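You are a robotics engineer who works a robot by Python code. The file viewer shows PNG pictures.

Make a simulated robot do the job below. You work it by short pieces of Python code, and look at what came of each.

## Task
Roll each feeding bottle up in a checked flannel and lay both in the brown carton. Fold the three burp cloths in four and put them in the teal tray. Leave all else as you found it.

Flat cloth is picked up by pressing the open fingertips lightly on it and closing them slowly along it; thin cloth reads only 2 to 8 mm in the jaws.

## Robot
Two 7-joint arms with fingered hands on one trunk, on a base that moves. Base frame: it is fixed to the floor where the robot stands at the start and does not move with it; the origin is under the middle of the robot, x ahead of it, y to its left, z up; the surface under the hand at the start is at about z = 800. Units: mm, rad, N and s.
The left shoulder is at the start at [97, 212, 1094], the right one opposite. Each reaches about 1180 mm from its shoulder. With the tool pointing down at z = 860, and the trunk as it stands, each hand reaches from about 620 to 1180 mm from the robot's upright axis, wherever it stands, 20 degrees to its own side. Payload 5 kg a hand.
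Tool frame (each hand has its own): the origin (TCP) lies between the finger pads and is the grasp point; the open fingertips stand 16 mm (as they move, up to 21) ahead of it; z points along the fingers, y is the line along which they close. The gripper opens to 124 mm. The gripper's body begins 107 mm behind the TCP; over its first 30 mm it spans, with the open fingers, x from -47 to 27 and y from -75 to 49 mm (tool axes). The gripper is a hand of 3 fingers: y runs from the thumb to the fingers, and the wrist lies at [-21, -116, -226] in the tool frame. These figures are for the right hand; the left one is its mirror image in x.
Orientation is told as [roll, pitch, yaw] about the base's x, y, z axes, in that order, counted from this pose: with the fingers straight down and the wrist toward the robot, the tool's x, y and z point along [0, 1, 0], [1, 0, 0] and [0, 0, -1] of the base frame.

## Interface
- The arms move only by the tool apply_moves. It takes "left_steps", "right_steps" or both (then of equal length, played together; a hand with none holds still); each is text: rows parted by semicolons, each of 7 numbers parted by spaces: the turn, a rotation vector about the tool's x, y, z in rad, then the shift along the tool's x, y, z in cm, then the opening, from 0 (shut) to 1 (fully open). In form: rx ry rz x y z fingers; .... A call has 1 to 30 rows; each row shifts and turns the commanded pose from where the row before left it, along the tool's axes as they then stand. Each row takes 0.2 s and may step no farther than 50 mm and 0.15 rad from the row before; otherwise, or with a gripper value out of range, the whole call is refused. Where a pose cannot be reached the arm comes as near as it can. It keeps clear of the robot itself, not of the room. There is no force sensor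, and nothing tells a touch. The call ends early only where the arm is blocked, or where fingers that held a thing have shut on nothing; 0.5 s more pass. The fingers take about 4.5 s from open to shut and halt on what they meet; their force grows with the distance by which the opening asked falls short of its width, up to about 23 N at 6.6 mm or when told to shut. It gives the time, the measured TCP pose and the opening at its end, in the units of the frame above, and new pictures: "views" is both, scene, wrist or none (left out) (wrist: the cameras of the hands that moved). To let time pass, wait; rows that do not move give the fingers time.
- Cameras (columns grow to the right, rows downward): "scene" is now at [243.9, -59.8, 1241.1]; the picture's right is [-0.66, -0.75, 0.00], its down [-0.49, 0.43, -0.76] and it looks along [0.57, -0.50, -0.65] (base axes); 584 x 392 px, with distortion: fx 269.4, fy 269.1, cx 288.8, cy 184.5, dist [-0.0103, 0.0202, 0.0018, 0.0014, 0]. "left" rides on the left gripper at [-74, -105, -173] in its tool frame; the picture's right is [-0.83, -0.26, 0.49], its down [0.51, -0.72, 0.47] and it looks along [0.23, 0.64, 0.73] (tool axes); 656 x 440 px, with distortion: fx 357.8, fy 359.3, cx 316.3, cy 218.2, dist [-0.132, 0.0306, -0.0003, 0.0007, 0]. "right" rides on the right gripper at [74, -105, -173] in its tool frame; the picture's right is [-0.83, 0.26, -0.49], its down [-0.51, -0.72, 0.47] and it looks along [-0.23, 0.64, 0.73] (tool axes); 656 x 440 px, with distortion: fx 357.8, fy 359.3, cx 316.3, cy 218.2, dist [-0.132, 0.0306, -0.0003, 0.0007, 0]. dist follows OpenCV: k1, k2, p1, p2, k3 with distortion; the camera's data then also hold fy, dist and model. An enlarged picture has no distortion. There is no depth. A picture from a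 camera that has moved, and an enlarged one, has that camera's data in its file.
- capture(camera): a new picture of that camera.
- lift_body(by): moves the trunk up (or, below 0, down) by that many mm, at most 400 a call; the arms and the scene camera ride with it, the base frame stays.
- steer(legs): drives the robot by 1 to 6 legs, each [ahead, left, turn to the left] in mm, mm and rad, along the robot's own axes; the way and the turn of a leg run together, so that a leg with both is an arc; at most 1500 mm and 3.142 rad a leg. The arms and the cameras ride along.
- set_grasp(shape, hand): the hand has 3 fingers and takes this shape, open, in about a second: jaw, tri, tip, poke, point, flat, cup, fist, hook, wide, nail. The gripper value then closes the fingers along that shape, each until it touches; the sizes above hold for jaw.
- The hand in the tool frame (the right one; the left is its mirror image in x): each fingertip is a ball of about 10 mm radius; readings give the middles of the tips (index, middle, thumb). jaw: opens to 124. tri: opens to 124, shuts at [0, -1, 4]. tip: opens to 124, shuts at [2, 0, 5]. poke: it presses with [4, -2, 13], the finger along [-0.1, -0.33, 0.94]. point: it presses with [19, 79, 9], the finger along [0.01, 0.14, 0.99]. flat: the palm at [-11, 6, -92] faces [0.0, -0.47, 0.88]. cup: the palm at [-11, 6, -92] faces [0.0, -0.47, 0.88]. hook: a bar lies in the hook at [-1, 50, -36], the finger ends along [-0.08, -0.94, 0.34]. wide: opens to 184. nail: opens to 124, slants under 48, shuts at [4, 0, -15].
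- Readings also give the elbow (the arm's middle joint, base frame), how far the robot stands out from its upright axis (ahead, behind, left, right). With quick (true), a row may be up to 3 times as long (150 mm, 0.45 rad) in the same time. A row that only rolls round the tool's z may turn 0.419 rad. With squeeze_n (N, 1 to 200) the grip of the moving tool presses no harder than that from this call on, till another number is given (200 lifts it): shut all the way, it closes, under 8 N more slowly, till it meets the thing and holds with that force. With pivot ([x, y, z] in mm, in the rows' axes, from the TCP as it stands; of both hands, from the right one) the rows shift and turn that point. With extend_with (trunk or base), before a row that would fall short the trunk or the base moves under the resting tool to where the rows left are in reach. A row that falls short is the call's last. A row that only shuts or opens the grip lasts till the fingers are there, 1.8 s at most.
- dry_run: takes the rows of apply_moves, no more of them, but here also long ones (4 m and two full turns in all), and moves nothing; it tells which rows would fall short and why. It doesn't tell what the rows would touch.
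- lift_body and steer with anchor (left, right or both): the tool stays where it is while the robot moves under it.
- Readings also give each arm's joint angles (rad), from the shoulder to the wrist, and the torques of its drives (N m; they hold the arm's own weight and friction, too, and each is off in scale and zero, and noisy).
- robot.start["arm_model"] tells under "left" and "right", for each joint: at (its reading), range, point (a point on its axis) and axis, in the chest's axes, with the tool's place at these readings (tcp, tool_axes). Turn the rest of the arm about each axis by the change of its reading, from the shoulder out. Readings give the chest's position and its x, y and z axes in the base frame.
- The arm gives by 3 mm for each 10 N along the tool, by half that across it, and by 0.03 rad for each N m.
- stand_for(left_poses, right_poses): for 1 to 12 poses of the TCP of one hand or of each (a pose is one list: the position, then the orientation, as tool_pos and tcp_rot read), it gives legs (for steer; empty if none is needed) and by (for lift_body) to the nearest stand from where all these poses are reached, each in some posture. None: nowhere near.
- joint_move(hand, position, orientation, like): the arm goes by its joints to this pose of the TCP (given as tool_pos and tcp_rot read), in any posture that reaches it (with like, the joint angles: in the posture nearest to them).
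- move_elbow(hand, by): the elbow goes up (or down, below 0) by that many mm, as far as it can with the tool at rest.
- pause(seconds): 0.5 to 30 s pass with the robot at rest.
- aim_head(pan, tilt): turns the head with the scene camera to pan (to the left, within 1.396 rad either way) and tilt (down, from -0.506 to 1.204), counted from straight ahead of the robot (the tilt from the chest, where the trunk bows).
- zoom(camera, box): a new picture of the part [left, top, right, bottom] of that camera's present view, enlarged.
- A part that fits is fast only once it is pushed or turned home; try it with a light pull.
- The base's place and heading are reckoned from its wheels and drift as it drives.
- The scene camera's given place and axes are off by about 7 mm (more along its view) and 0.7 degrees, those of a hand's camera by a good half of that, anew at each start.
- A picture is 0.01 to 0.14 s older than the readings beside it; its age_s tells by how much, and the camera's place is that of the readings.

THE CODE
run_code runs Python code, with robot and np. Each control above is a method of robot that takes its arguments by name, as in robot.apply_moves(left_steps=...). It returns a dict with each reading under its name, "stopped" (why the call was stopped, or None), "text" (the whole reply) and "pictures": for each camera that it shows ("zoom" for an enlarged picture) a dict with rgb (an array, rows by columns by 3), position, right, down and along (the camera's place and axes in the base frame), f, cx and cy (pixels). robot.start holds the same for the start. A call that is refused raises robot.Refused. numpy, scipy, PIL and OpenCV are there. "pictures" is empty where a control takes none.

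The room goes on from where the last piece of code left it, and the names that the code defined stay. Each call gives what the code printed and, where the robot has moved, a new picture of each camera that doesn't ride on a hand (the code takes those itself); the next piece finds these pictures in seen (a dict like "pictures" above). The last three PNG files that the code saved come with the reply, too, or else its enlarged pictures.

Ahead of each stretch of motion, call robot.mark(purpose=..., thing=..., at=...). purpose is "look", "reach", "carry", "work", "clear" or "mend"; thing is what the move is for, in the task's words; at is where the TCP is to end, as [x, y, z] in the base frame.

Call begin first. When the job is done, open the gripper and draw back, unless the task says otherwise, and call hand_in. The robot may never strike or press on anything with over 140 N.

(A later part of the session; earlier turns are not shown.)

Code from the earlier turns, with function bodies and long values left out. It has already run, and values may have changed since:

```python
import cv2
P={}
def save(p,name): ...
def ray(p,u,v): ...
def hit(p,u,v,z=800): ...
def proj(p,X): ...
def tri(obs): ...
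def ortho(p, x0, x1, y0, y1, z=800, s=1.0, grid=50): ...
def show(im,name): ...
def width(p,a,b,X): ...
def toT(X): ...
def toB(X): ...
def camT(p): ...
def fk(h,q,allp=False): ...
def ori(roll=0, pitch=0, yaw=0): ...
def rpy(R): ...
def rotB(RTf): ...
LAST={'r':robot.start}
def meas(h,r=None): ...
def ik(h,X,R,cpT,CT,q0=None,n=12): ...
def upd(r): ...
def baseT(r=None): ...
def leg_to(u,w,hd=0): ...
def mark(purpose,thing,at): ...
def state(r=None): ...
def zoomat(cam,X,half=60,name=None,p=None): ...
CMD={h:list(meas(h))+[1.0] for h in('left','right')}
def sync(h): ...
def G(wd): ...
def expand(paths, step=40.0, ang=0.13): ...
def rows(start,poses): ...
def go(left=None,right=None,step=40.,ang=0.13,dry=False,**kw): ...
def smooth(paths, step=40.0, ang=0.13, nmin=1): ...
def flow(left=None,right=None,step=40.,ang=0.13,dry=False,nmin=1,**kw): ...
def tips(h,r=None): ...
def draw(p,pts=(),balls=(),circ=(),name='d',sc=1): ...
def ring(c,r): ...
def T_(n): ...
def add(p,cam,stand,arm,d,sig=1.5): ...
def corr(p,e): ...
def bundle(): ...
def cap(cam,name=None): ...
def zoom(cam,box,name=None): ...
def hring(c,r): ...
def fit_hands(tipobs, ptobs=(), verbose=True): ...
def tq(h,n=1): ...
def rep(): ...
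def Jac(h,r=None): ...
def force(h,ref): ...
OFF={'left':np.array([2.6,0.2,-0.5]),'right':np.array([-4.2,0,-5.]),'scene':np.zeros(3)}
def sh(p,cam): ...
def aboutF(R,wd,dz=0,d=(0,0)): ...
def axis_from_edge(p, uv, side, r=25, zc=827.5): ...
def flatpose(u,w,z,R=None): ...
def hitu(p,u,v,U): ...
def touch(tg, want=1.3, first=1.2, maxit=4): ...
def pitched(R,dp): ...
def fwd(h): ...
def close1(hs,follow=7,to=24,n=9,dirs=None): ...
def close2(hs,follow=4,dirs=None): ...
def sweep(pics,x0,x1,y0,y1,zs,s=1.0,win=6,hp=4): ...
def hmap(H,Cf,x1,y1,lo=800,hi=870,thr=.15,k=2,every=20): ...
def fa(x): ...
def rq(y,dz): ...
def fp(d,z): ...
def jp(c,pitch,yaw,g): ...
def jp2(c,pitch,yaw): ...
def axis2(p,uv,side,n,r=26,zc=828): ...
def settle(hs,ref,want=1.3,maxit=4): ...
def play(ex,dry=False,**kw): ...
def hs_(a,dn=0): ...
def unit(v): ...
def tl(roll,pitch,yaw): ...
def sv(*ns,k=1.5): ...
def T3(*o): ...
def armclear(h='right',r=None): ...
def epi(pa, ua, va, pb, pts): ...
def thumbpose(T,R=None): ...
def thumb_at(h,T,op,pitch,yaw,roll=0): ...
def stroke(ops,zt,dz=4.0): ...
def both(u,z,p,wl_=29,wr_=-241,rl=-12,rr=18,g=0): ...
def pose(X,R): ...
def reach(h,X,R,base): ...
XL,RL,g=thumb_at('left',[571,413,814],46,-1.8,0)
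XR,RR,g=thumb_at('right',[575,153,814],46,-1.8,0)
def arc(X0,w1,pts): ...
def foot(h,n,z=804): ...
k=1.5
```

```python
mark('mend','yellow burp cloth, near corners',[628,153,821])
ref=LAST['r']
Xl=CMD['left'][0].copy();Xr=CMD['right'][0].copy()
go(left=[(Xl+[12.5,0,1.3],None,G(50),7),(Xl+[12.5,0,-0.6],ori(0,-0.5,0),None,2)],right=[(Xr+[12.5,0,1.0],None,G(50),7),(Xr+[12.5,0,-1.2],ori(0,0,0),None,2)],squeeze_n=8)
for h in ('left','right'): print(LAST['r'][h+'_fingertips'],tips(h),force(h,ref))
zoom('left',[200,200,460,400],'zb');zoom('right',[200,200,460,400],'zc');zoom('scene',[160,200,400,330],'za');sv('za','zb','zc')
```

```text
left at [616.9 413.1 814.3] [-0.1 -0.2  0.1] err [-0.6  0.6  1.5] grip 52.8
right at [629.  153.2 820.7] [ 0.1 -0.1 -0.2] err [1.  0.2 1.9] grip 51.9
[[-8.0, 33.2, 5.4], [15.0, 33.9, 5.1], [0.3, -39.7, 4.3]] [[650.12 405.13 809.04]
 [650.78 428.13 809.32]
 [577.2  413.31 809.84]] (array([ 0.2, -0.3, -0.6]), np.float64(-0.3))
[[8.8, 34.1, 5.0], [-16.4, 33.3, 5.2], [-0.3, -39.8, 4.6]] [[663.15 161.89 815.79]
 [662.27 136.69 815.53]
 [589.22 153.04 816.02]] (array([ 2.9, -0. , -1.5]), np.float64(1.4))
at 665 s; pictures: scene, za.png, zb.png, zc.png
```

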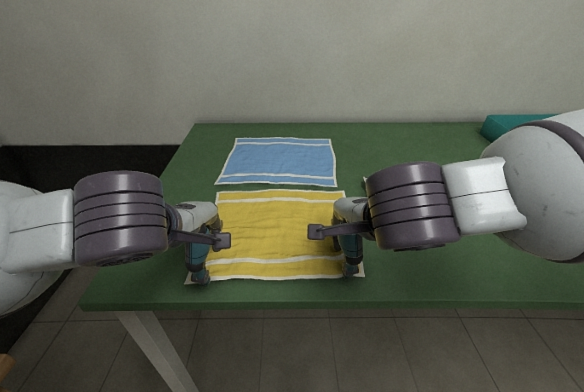

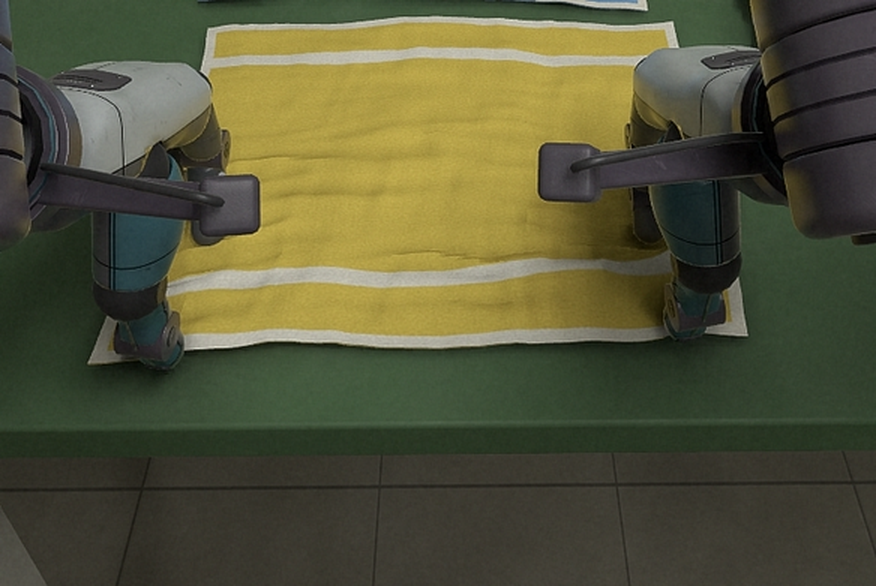

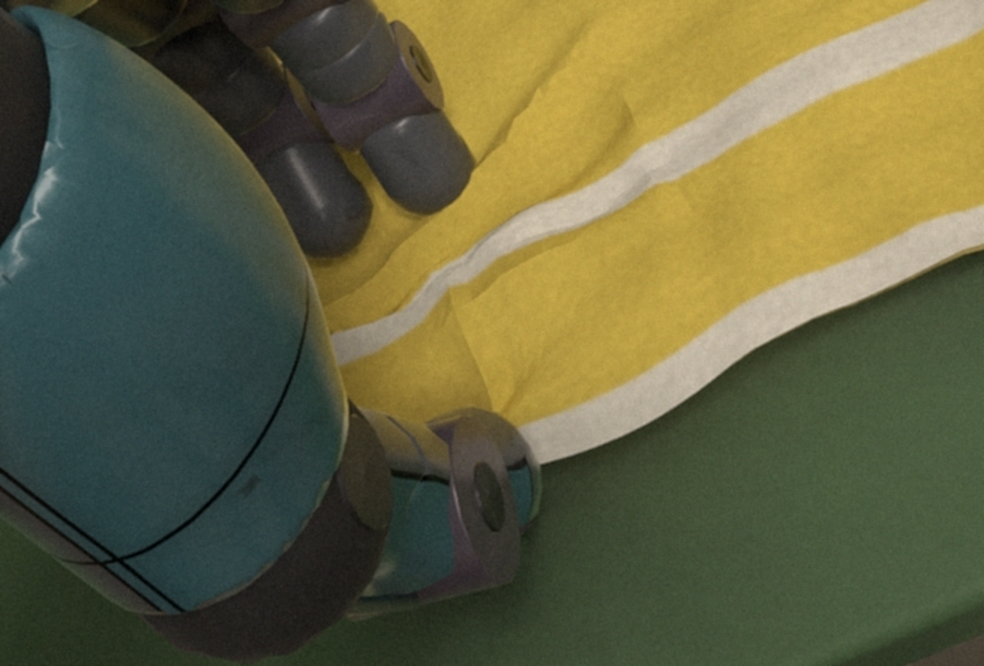

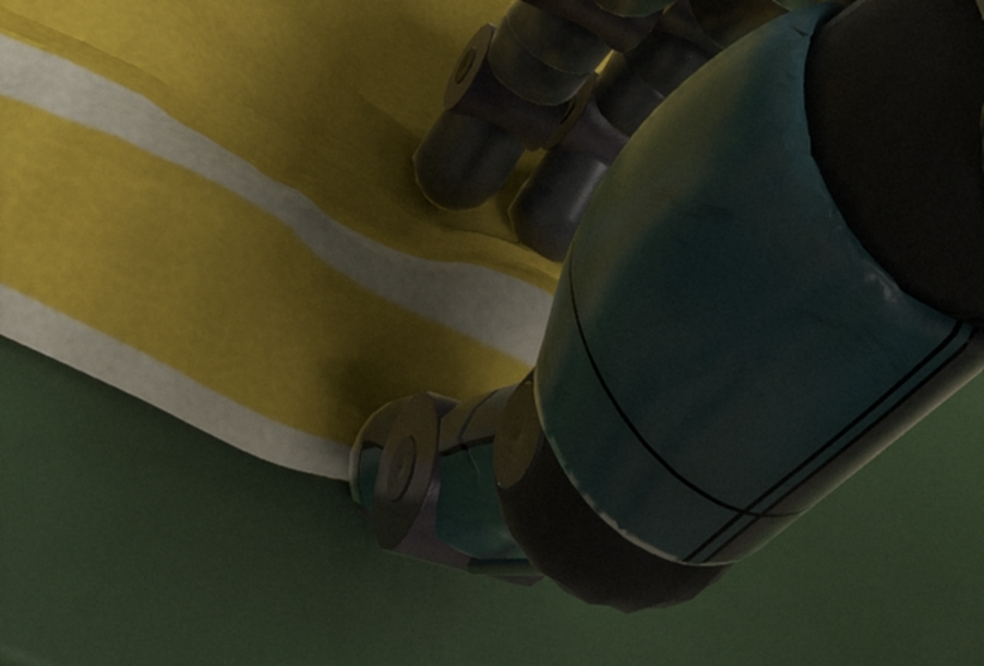

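```python
mark('work','yellow burp cloth, near corners',[636,153,821])
go(**{h:[(CMD[h][0]+[8,0,0],pitched(CMD[h][1],-0.3),G(22),9)] for h in ('left','right')},squeeze_n=6)
for h in ('left','right'): print(LAST['r'][h+'_fingertips'],tips(h))
zoom('left',[200,200,460,400],'zb');zoom('right',[200,200,460,400],'zc');zoom('scene',[160,200,400,330],'za');sv('za','zb','zc')
```

```text
left at [625.1 413.1 814.1] [ 0.  -0.4  0.1] err [-0.4  0.6  1.3] grip 49.9
right at [636.2 153.7 820.2] [ 0.2  0.  -0.1] err [0.2 0.7 1.4] grip 21.5
[[-7.9, 34.5, 5.2], [15.0, 33.9, 5.1], [-0.1, -33.9, 2.2]] [[659.69 405.21 809.14]
 [659.05 428.11 809.24]
 [591.26 412.9  811.66]]
[[8.5, 17.6, 3.7], [-15.4, 22.0, 4.0], [0.7, -17.5, 3.0]] [[653.79 162.16 816.53]
 [658.15 138.26 816.15]
 [618.68 154.41 817.2 ]]
at 668 s; pictures: scene, za.png, zb.png, zc.png
```

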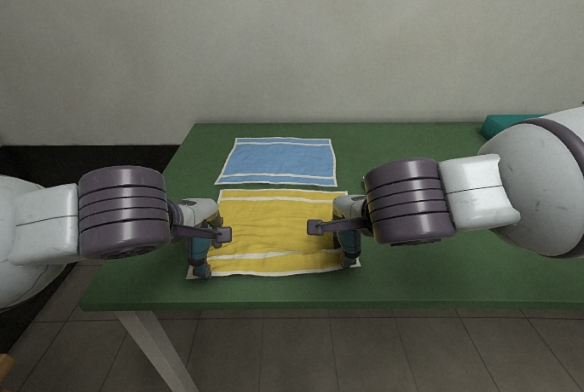

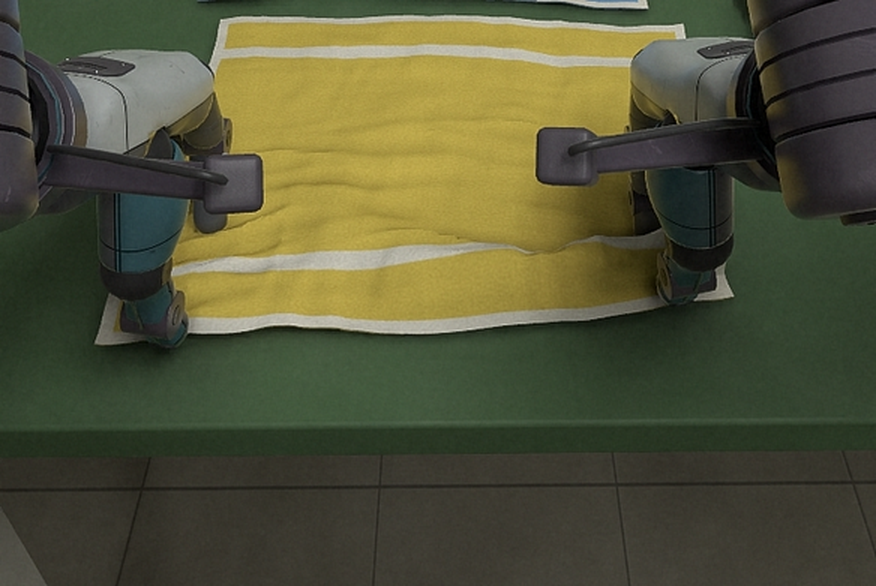

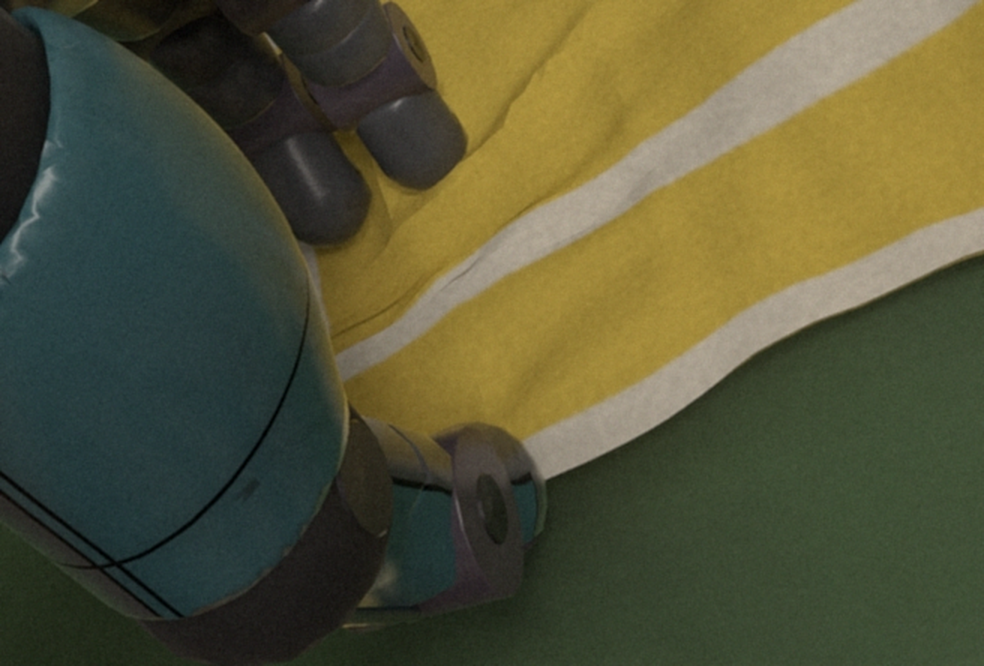

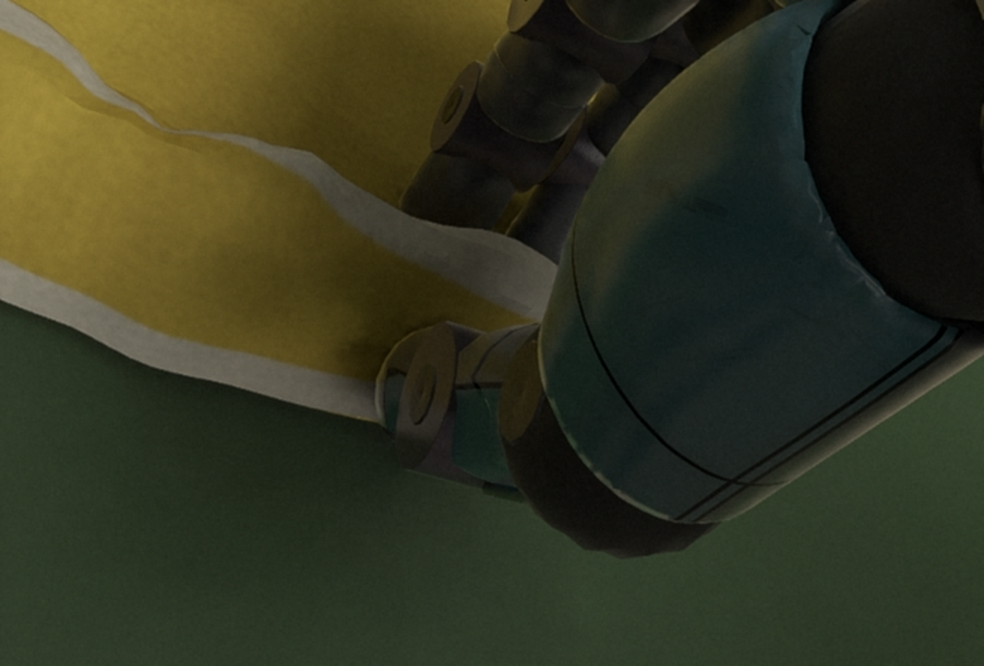

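```python
go(left=[(CMD['left'][0]+[6,0,0.4],pitched(CMD['left'][1],-0.3),G(20),8)],right=[(CMD['right'][0]+[3,0,-.2],pitched(CMD['right'][1],-0.5),0,8)],squeeze_n=10)
for h in ('left','right'): print(LAST['r'][h+'_fingertips'],tips(h))
zoom('left',[200,200,460,400],'zb');zoom('right',[200,200,460,400],'zc');zoom('scene',[160,200,400,330],'za');sv('za','zb','zc')
```

```text
left at [631.  413.4 814.4] [-0.1 -0.5  0.1] err [-0.5  0.9  1.2] grip 51.0
right at [639.8 154.  819.8] [ 0.2 -0.6 -0.1] err [0.8 1.  1.2] grip 7.5
[[-7.9, 34.5, 5.2], [15.1, 34.9, 4.8], [0.6, -36.6, 3.6]] [[665.53 405.59 809.53]
 [665.89 428.59 809.88]
 [594.41 413.98 810.47]]
[[8.9, 10.7, 3.7], [-14.7, 12.4, 3.6], [1.2, -8.1, 2.5]] [[650.58 162.94 816.25]
 [652.24 139.34 816.28]
 [631.76 155.26 817.22]]
at 671 s; pictures: scene, za.png, zb.png, zc.png
```

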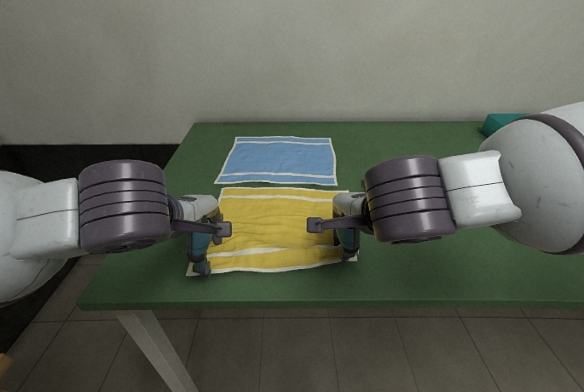

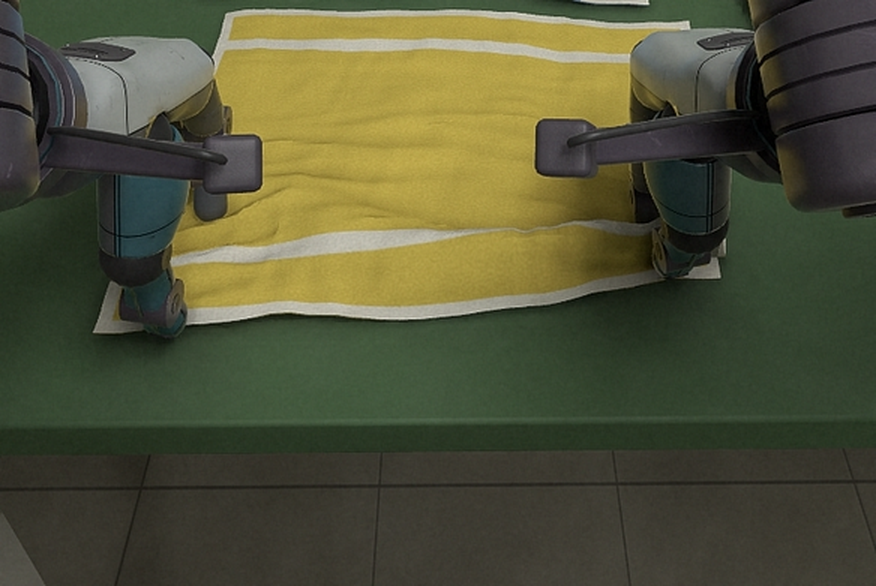

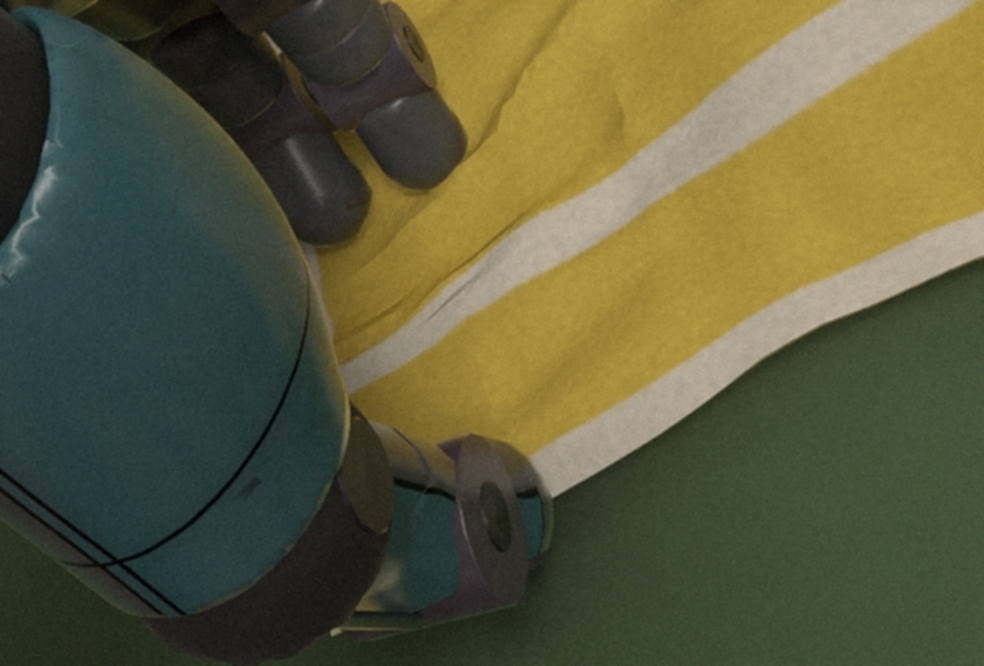

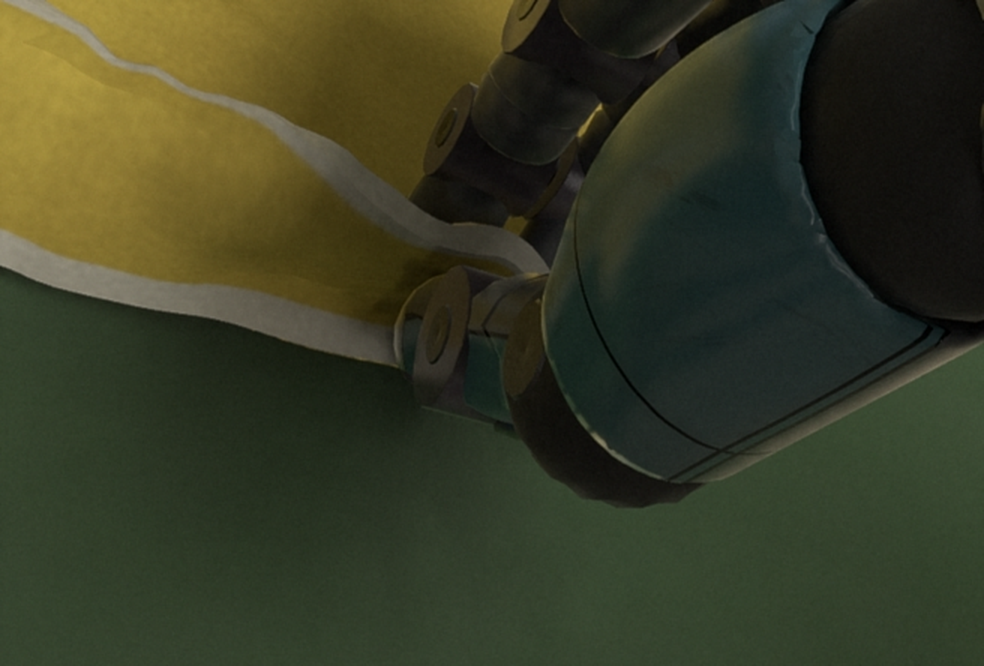

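```python
mark('mend','yellow burp cloth, near left corner',[631,413,815])
Xl=CMD['left'][0].copy()
go(left=[(Xl+[0,0,1.3],None,G(58),3)],squeeze_n=10)
print(LAST['r']['left_fingertips'],tips('left'))
go(left=[(Xl+[0,0,1.0],pitched(CMD['left'][1],-0.2),G(24),8)],squeeze_n=10)
print(LAST['r']['left_fingertips'],tips('left'))
zoom('left',[200,200,460,400],'zb');zoom('scene',[160,170,400,330],'za');sv('za','zb')
```

```text
left at [632.  413.4 814.1] [ 0.  -0.8  0.1] err [ 0.5  0.9 -0.4] grip 58.0
[[-7.5, 38.4, 6.0], [15.5, 38.0, 5.2], [0.7, -40.9, 2.5]] [[670.51 406.01 808.64]
 [670.07 429.01 809.43]
 [591.16 414.08 811.03]]
left at [632.  413.4 813.7] [ 0.  -1.4  0.1] err [ 0.5  0.9 -0.5] grip 21.5
[[-7.8, 14.8, 3.7], [15.1, 20.2, 4.3], [-1.1, -13.0, 1.5]] [[646.93 405.69 810.37]
 [652.28 428.6  809.91]
 [619.07 412.31 811.88]]
at 684 s; pictures: scene, za.png, za.png, zb.png
```

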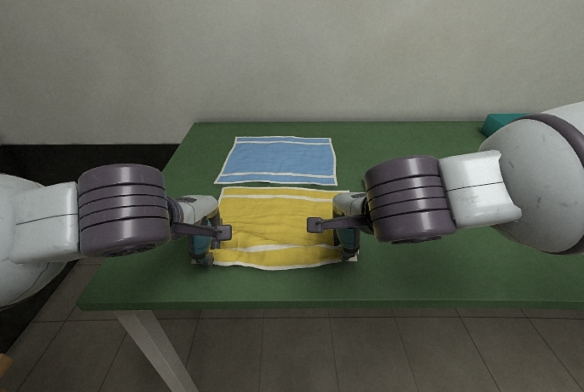

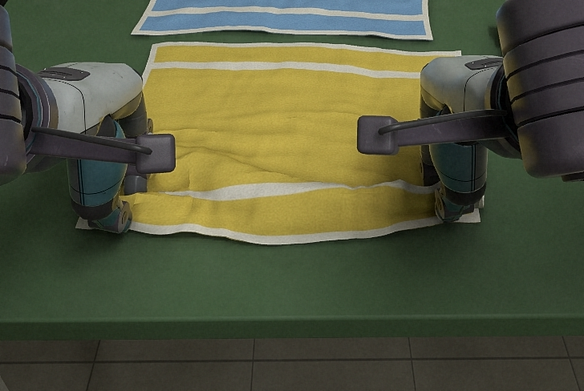

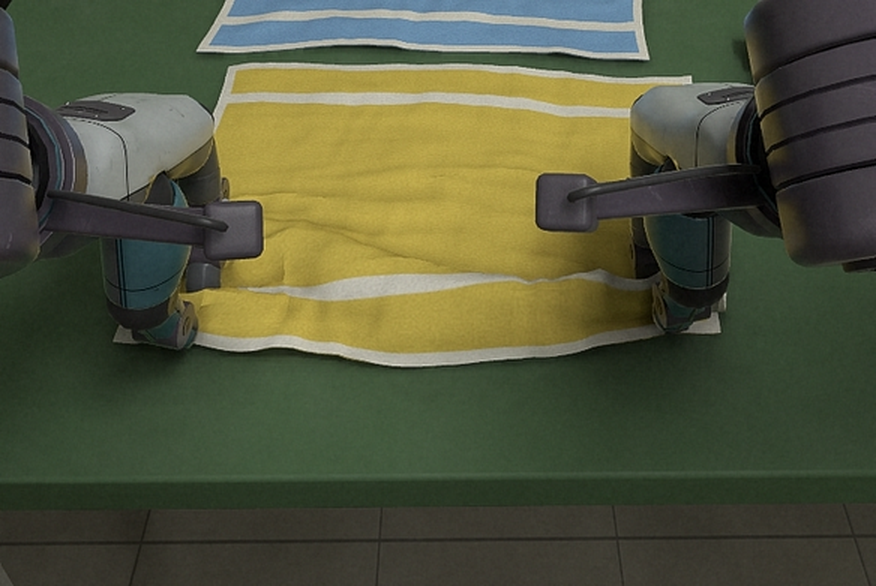

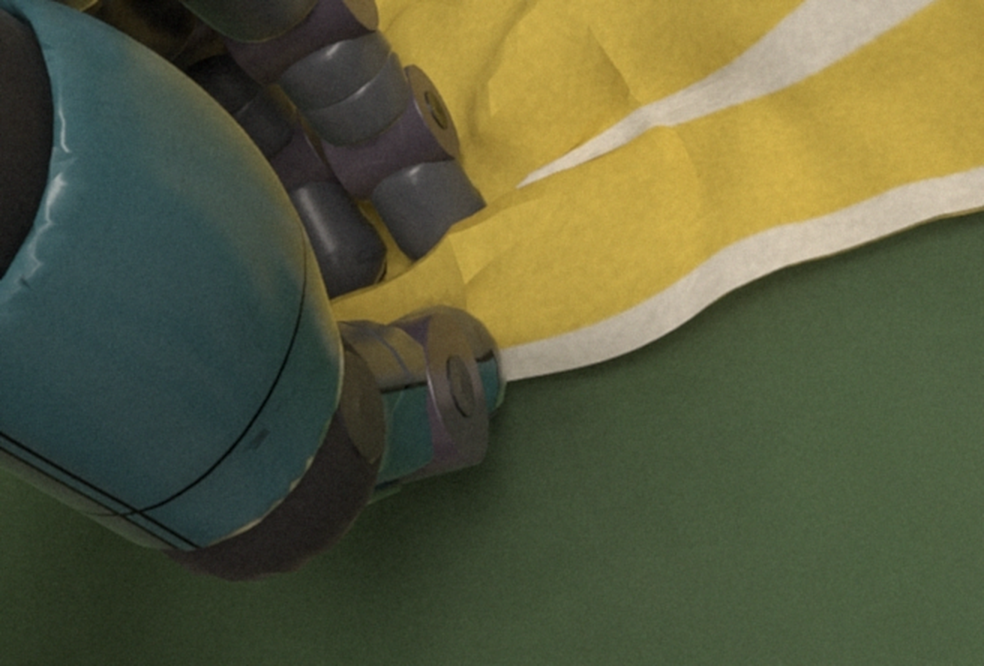

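```python
mark('work','yellow burp cloth, first fold',[640,153,846])
Xl=CMD['left'][0].copy();Xr=CMD['right'][0].copy()
go(left=[(Xl+[0,0,-1.0],None,0,6)],right=[(Xr+[0,0,0.6],None,0,6)],squeeze_n=14)
for h in ('left','right'): print(LAST['r'][h+'_fingertips'])
go(left=[(Xl+[0,1,26],None,0,4)],right=[(Xr+[0,-1,27],None,0,4)])
for h in ('left','right'): print(LAST['r'][h+'_fingertips'])
zoom('left',[200,140,560,400],'zb');zoom('right',[100,140,460,400],'zc');zoom('scene',[160,170,400,330],'za');sv('za','zb','zc')
```

```text
left at [631.8 413.5 813.5] [-0.1 -1.4  0.1] err [0.3 1.  0.3] grip 9.3
right at [639.6 153.4 820.1] [ 0.2 -0.5 -0.1] err [0.6 0.4 0.9] grip 3.5
[[-9.2, 11.1, 3.5], [14.8, 11.7, 3.4], [-0.4, -7.9, 1.2]]
[[7.8, 9.6, 5.8], [-14.8, 8.8, 2.3], [1.1, -8.3, 2.3]]
left at [632.5 413.9 839.7] [ 0.  -1.4  0.1] err [ 1.   0.4 -0.5] grip 9.0
right at [639.5 152.7 846.5] [ 0.2 -0.5 -0.1] err [0.5 0.7 0.9] grip 2.9
[[-7.6, 11.7, 3.9], [14.8, 11.7, 3.4], [-0.4, -7.9, 1.2]]
[[8.8, 9.4, 5.4], [-15.3, 7.8, 2.6], [1.1, -8.3, 2.3]]
at 687 s; pictures: scene, za.png, zb.png, zc.png
```

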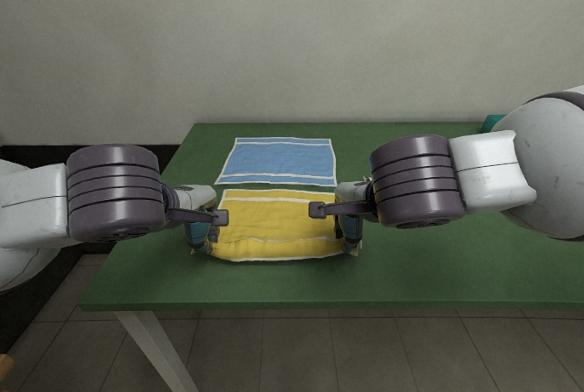

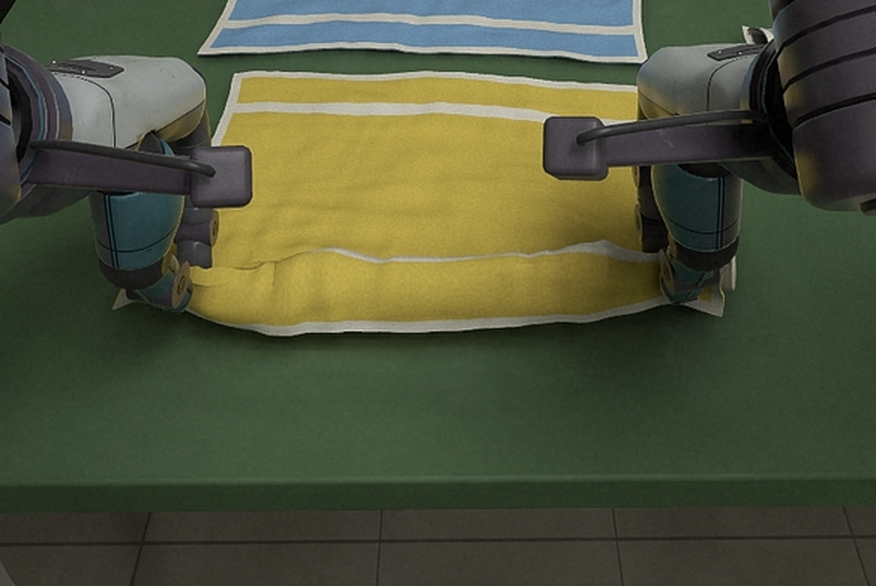

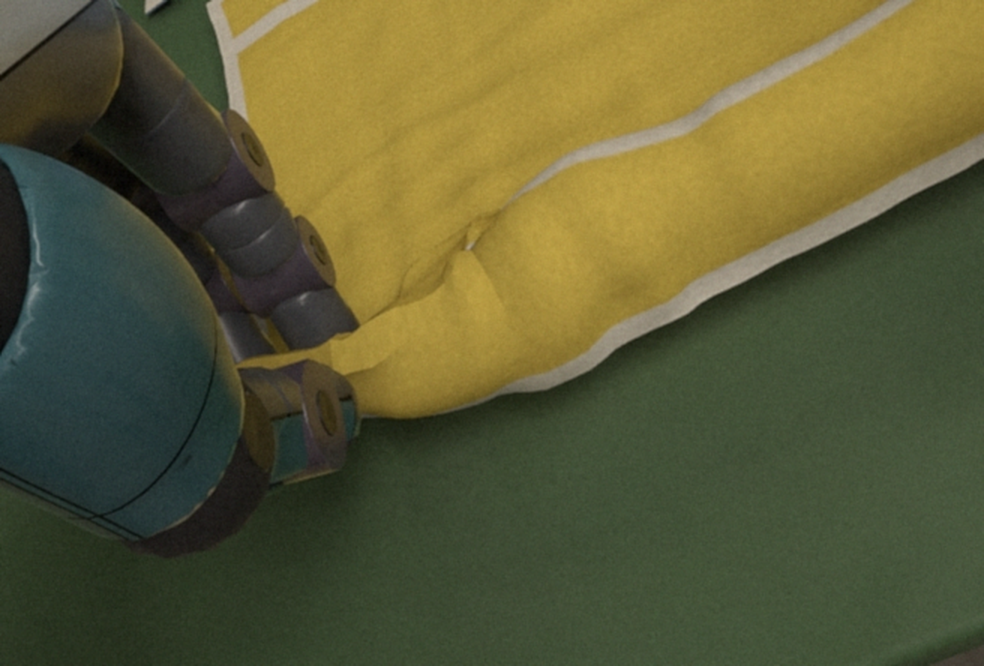

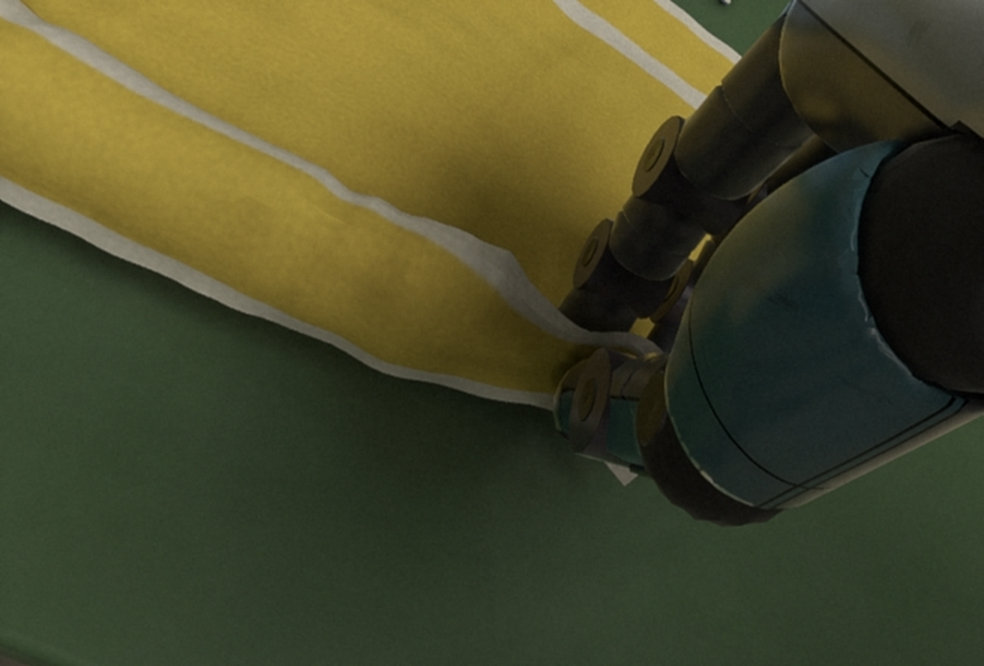

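```python
k=1.5;za=P['za']
for px in [(232,73),(430,71),(635,86)]: print(hit(za,px[0]/k,px[1]/k,804).round())
print(hit(sh(P['zb'],'left'),207/k,3/k,804).round())
mark('work','yellow burp cloth, first fold',[740,152,897])
flow(left=[([655,414,870],ori(0,4,0),0),([695,414,892],ori(0,14,0),0),([734,414,892],ori(0,24,0),0)],
     right=[([662,152,876],ori(0,4,0),0),([701,151.5,897],ori(0,14,0),0),([739,151,897],ori(0,24,0),0)],step=22)
for h in ('left','right'): print(LAST['r'][h+'_fingertips'])
state()
cap('left','zb');cap('right','zc');zoom('scene',[160,150,400,310],'za');sv('za','zb','zc')
```

```text
[853. 430. 804.]
[855. 288. 804.]
[836. 142. 804.]
[851. 426. 804.]
left at [734.4 414.  891.4] [-0.1 23.8 -0.2] err [ 0.4 -0.  -0.6] grip 6.7
right at [740.3 151.4 896.5] [-0.  23.7  0.1] err [ 1.3  0.4 -0.5] grip 2.6
[[-7.6, 11.7, 3.9], [14.7, 11.6, 3.3], [-1.2, -7.8, 1.9]]
[[8.8, 9.4, 5.4], [-15.3, 7.8, 2.6], [-0.4, -7.2, 2.6]]
left [734.4 414.  891.4] [-0.1 23.8 -0.2] grip 6.7 jaw q [ 2.01  0.81 -1.22  1.89  1.31 -1.7   1.02] elbow [ 477.  792. 1039.]
right [740.3 151.4 896.5] [-0.  23.7  0.1] grip 2.6 jaw q [ 2.49  0.71 -1.83  1.85  1.56 -1.35  1.12] elbow [ 489. -242. 1195.]
t 689.5 base (array([ 22.43, 262.32]), np.float64(-0.007402838989451654)) chest [ 107.  259. 1104.]
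at 690 s; pictures: scene, za.png, zb.png, zc.png
```

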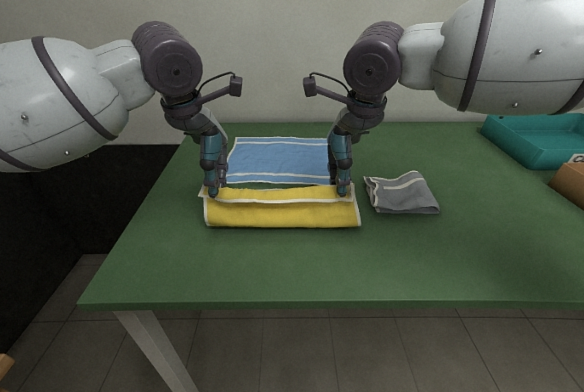

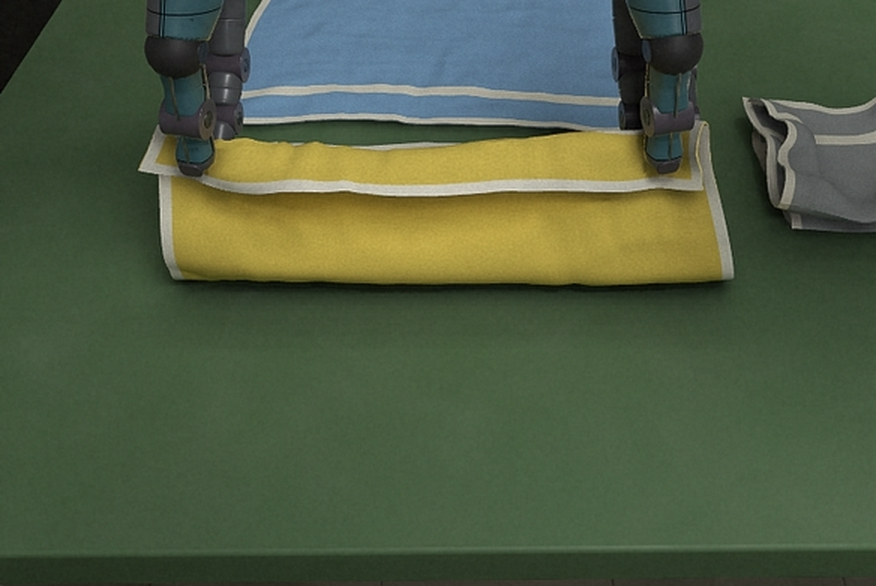

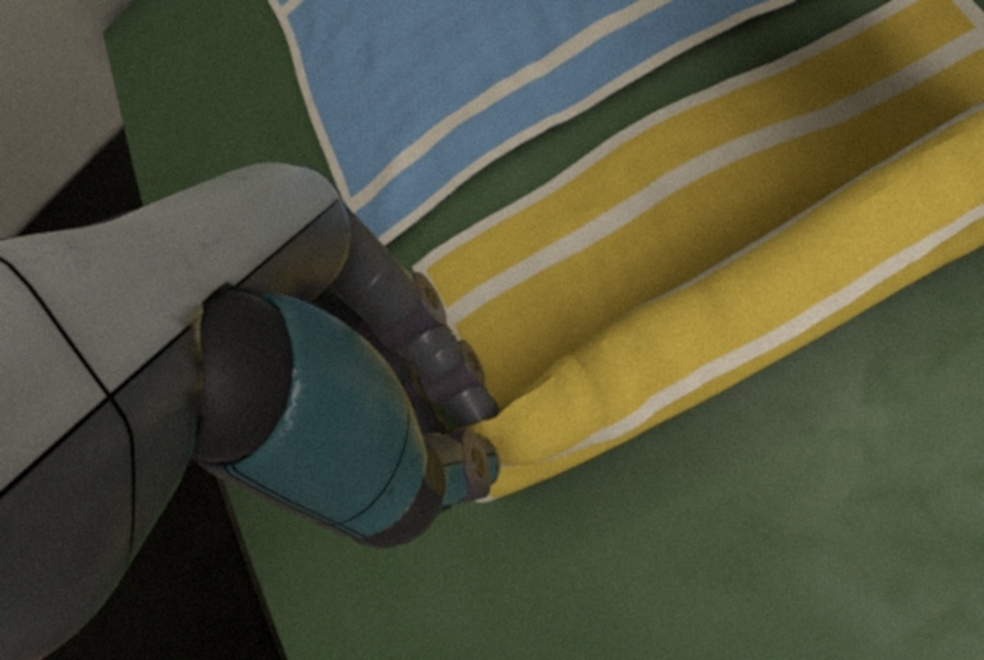

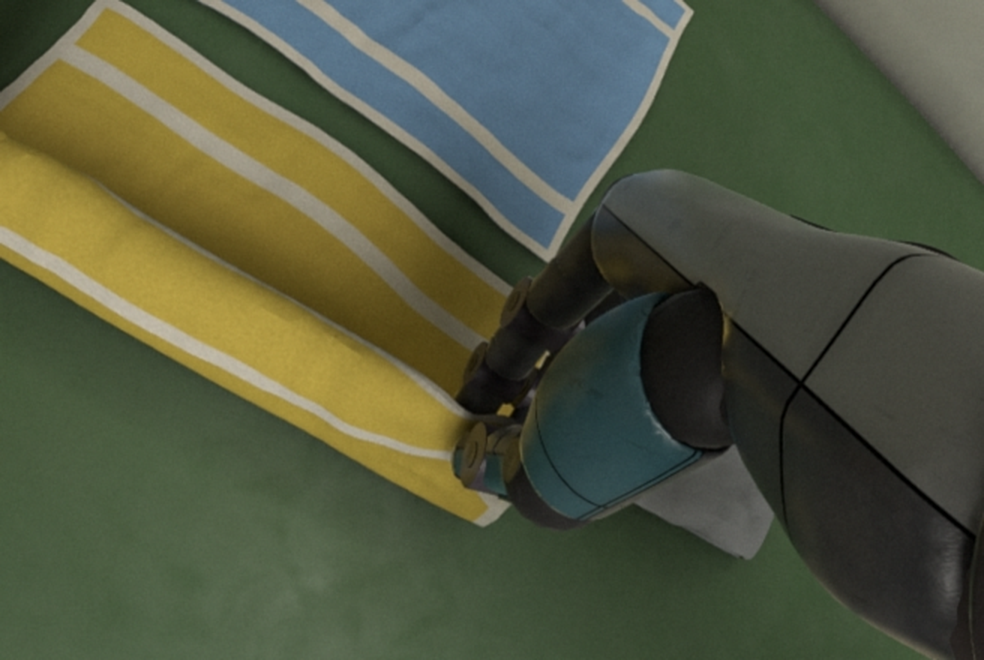

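```python
k=1.5;za=P['za'];zb=sh(P['zb'],'left');zc=sh(P['zc'],'right')
print('far L',hit(zc,103/k,-3/k,804).round(),hit(zb,415/k,267/k,804).round())
for px in [(620,132),(750,70),(900,2)]: print(' far',hit(zb,px[0]/k,px[1]/k,804).round())
for px in [(320,130),(430,220),(510,285)]: print(' farR',hit(zc,px[0]/k,px[1]/k,804).round())
print('fold R',T3((za,733,277),(zc,483,526)),'fold L',T3((za,174,277),(zb,488,501)))
print('hem corner R',hit(za,702/k,191/k,880),'L',hit(za,138/k,171/k,880))
print(tips('left')+OFF['left'],tips('right')+OFF['right'])
```

```text
far L [847. 425. 804.] [853. 427. 804.]
 far [854. 285. 804.]
 far [843. 209. 804.]
 far [831. 125. 804.]
 farR [849. 286. 804.]
 farR [839. 207. 804.]
 farR [832. 146. 804.]
fold R (array([700.91, 105.71, 823.06]), [0.7, 0.7]) fold L (array([712.06, 440.07, 815.46]), [3.7, 3.7])
hem corner R [711.5 130.6 880. ] L [731.74 449.71 880.  ]
[[746.1  406.56 882.63]
 [746.31 428.86 883.18]
 [729.08 413.02 892.31]] [[742.53 160.24 882.77]
 [742.26 136.14 885.98]
 [728.48 151.   892.02]]
at 690 s; pictures: none, as the robot has not moved
```

```python
mark('work','yellow burp cloth, first fold',[770,138,873])
flow(left=[([765,407,884],ori(0,30,0),0),([785,401,869],ori(0,36,0),0)],right=[([757,144,888],ori(0,30,0),0),([770,138,873],ori(0,36,0),0)],step=16)
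zoom('scene',[160,150,400,310],'zd')
go(left=[([787,401,871],None,G(44),6)],right=[([772,138,875],None,G(44),6)],squeeze_n=14)
cap('left','zb');cap('right','zc');zoom('scene',[160,150,400,310],'za');sv('za','zb','zc')
```

```text
left at [786.7 401.2 867.1] [-0.3 35.9 -0.3] err [ 1.7  0.2 -1.9] grip 6.7
right at [771.5 138.3 872.7] [ 0.2 35.9  0.1] err [ 1.5  0.3 -0.3] grip 2.6
left at [788.3 401.  870.1] [-0.3 35.8 -0.2] err [ 1.3 -0.  -0.9] grip 40.3
right at [772.6 138.5 875.5] [ 0.2 35.9  0.1] err [0.6 0.5 0.5] grip 44.1
at 696 s; pictures: scene, za.png, zb.png, zc.png
```

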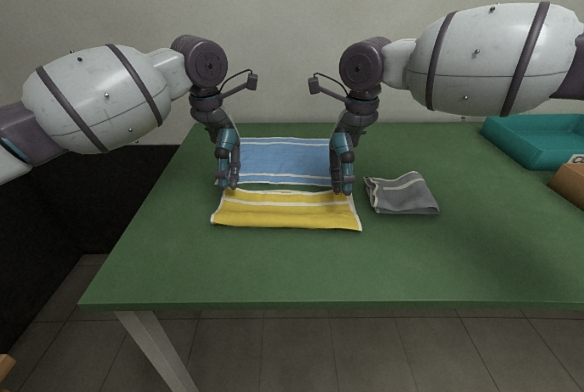

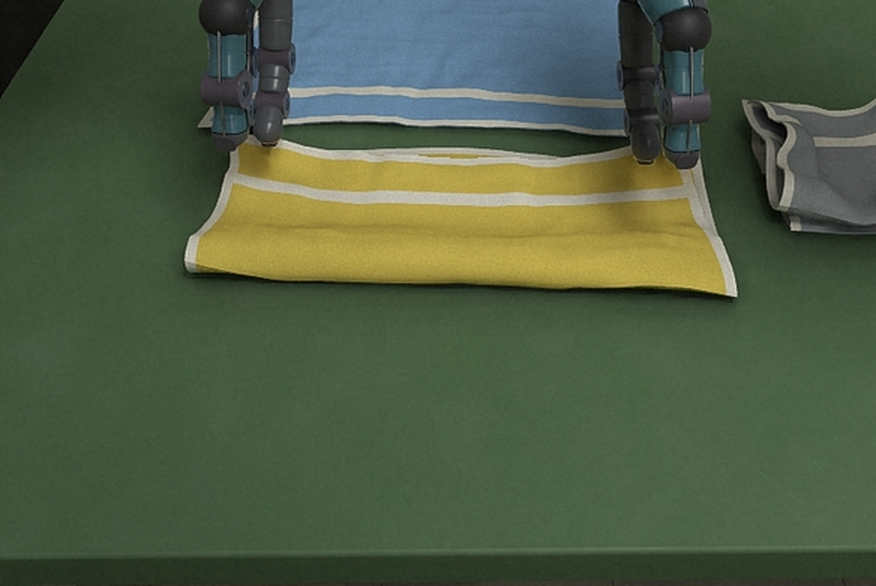

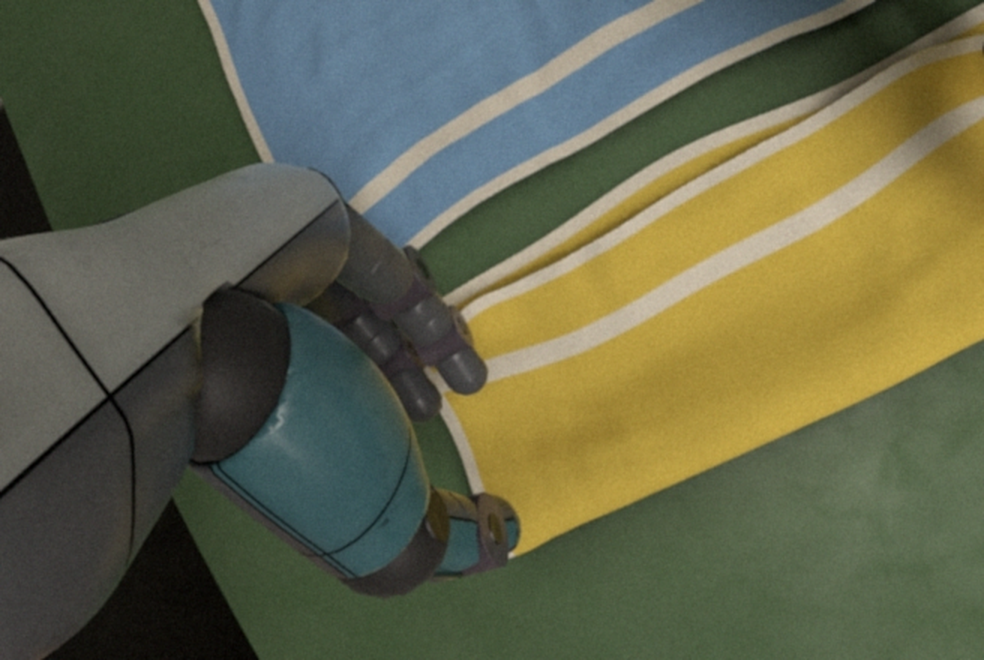

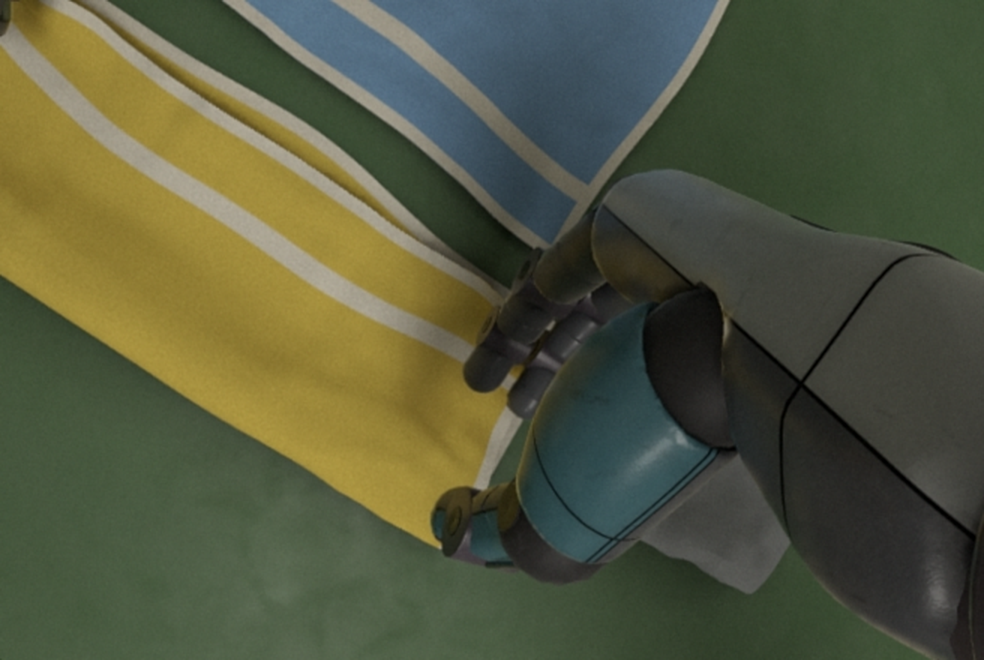

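```python
RL=ori(0,-0.8,0);RR=ori(0,-0.9,0)
XL=np.array([1102,405,815.]);XR=np.array([1094.5,147,821.])
wl=[([815,402,905],ori(0,28,0),G(48)),([960,404,915],ori(0,8,0),G(48)),(XL+[-12,0,45],RL,G(48)),(XL+[0,0,14],RL,G(48))]
wr=[([802,139,910],ori(0,28,0),G(48)),([950,143,920],ori(0,8,0),G(48)),(XR+[-12,0,45],RR,G(48)),(XR+[0,0,14],RR,G(48))]
mark('reach','blue burp cloth, far corners',XR)
flow(left=wl,right=wr,step=36)
state();print(tips('left'),tips('right'))
zoom('left',[200,160,500,400],'zb');zoom('right',[160,160,460,400],'zc');zoom('scene',[190,115,380,245],'za')
show(np.hstack([foot('left','zb'),foot('right','zc')]),'/tmp/o');sv('za')
```

```text
left at [1104.   404.7  826.2] [-0.2 -0.9 -0. ] err [ 2.  -0.3 -2.8] grip 45.2
right at [1096.   147.3  834.6] [-0.2 -0.7  0.2] err [ 1.5  0.3 -0.4] grip 47.8
left [1104.   404.7  826.2] [-0.2 -0.9 -0. ] grip 45.2 jaw q [ 2.02  0.36 -1.28  0.89  0.96 -1.07  0.57] elbow [ 580.  605. 1026.]
right [1096.   147.3  834.6] [-0.2 -0.7  0.2] grip 47.8 jaw q [ 2.25  0.32 -1.8   0.9   1.32 -0.9   0.72] elbow [ 586.  -73. 1111.]
t 699.4 base (array([ 22.43, 262.32]), np.float64(-0.007402838989451654)) chest [ 107.  259. 1106.]
[[1137.84  395.53  822.07]
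 [1138.17  420.32  820.9 ]
 [1068.74  404.96  821.53]] [[1130.45  156.71  830.22]
 [1128.74  131.71  829.77]
 [1061.67  147.37  830.85]]
at 699 s; pictures: scene, za.png, o.png, za.png
```

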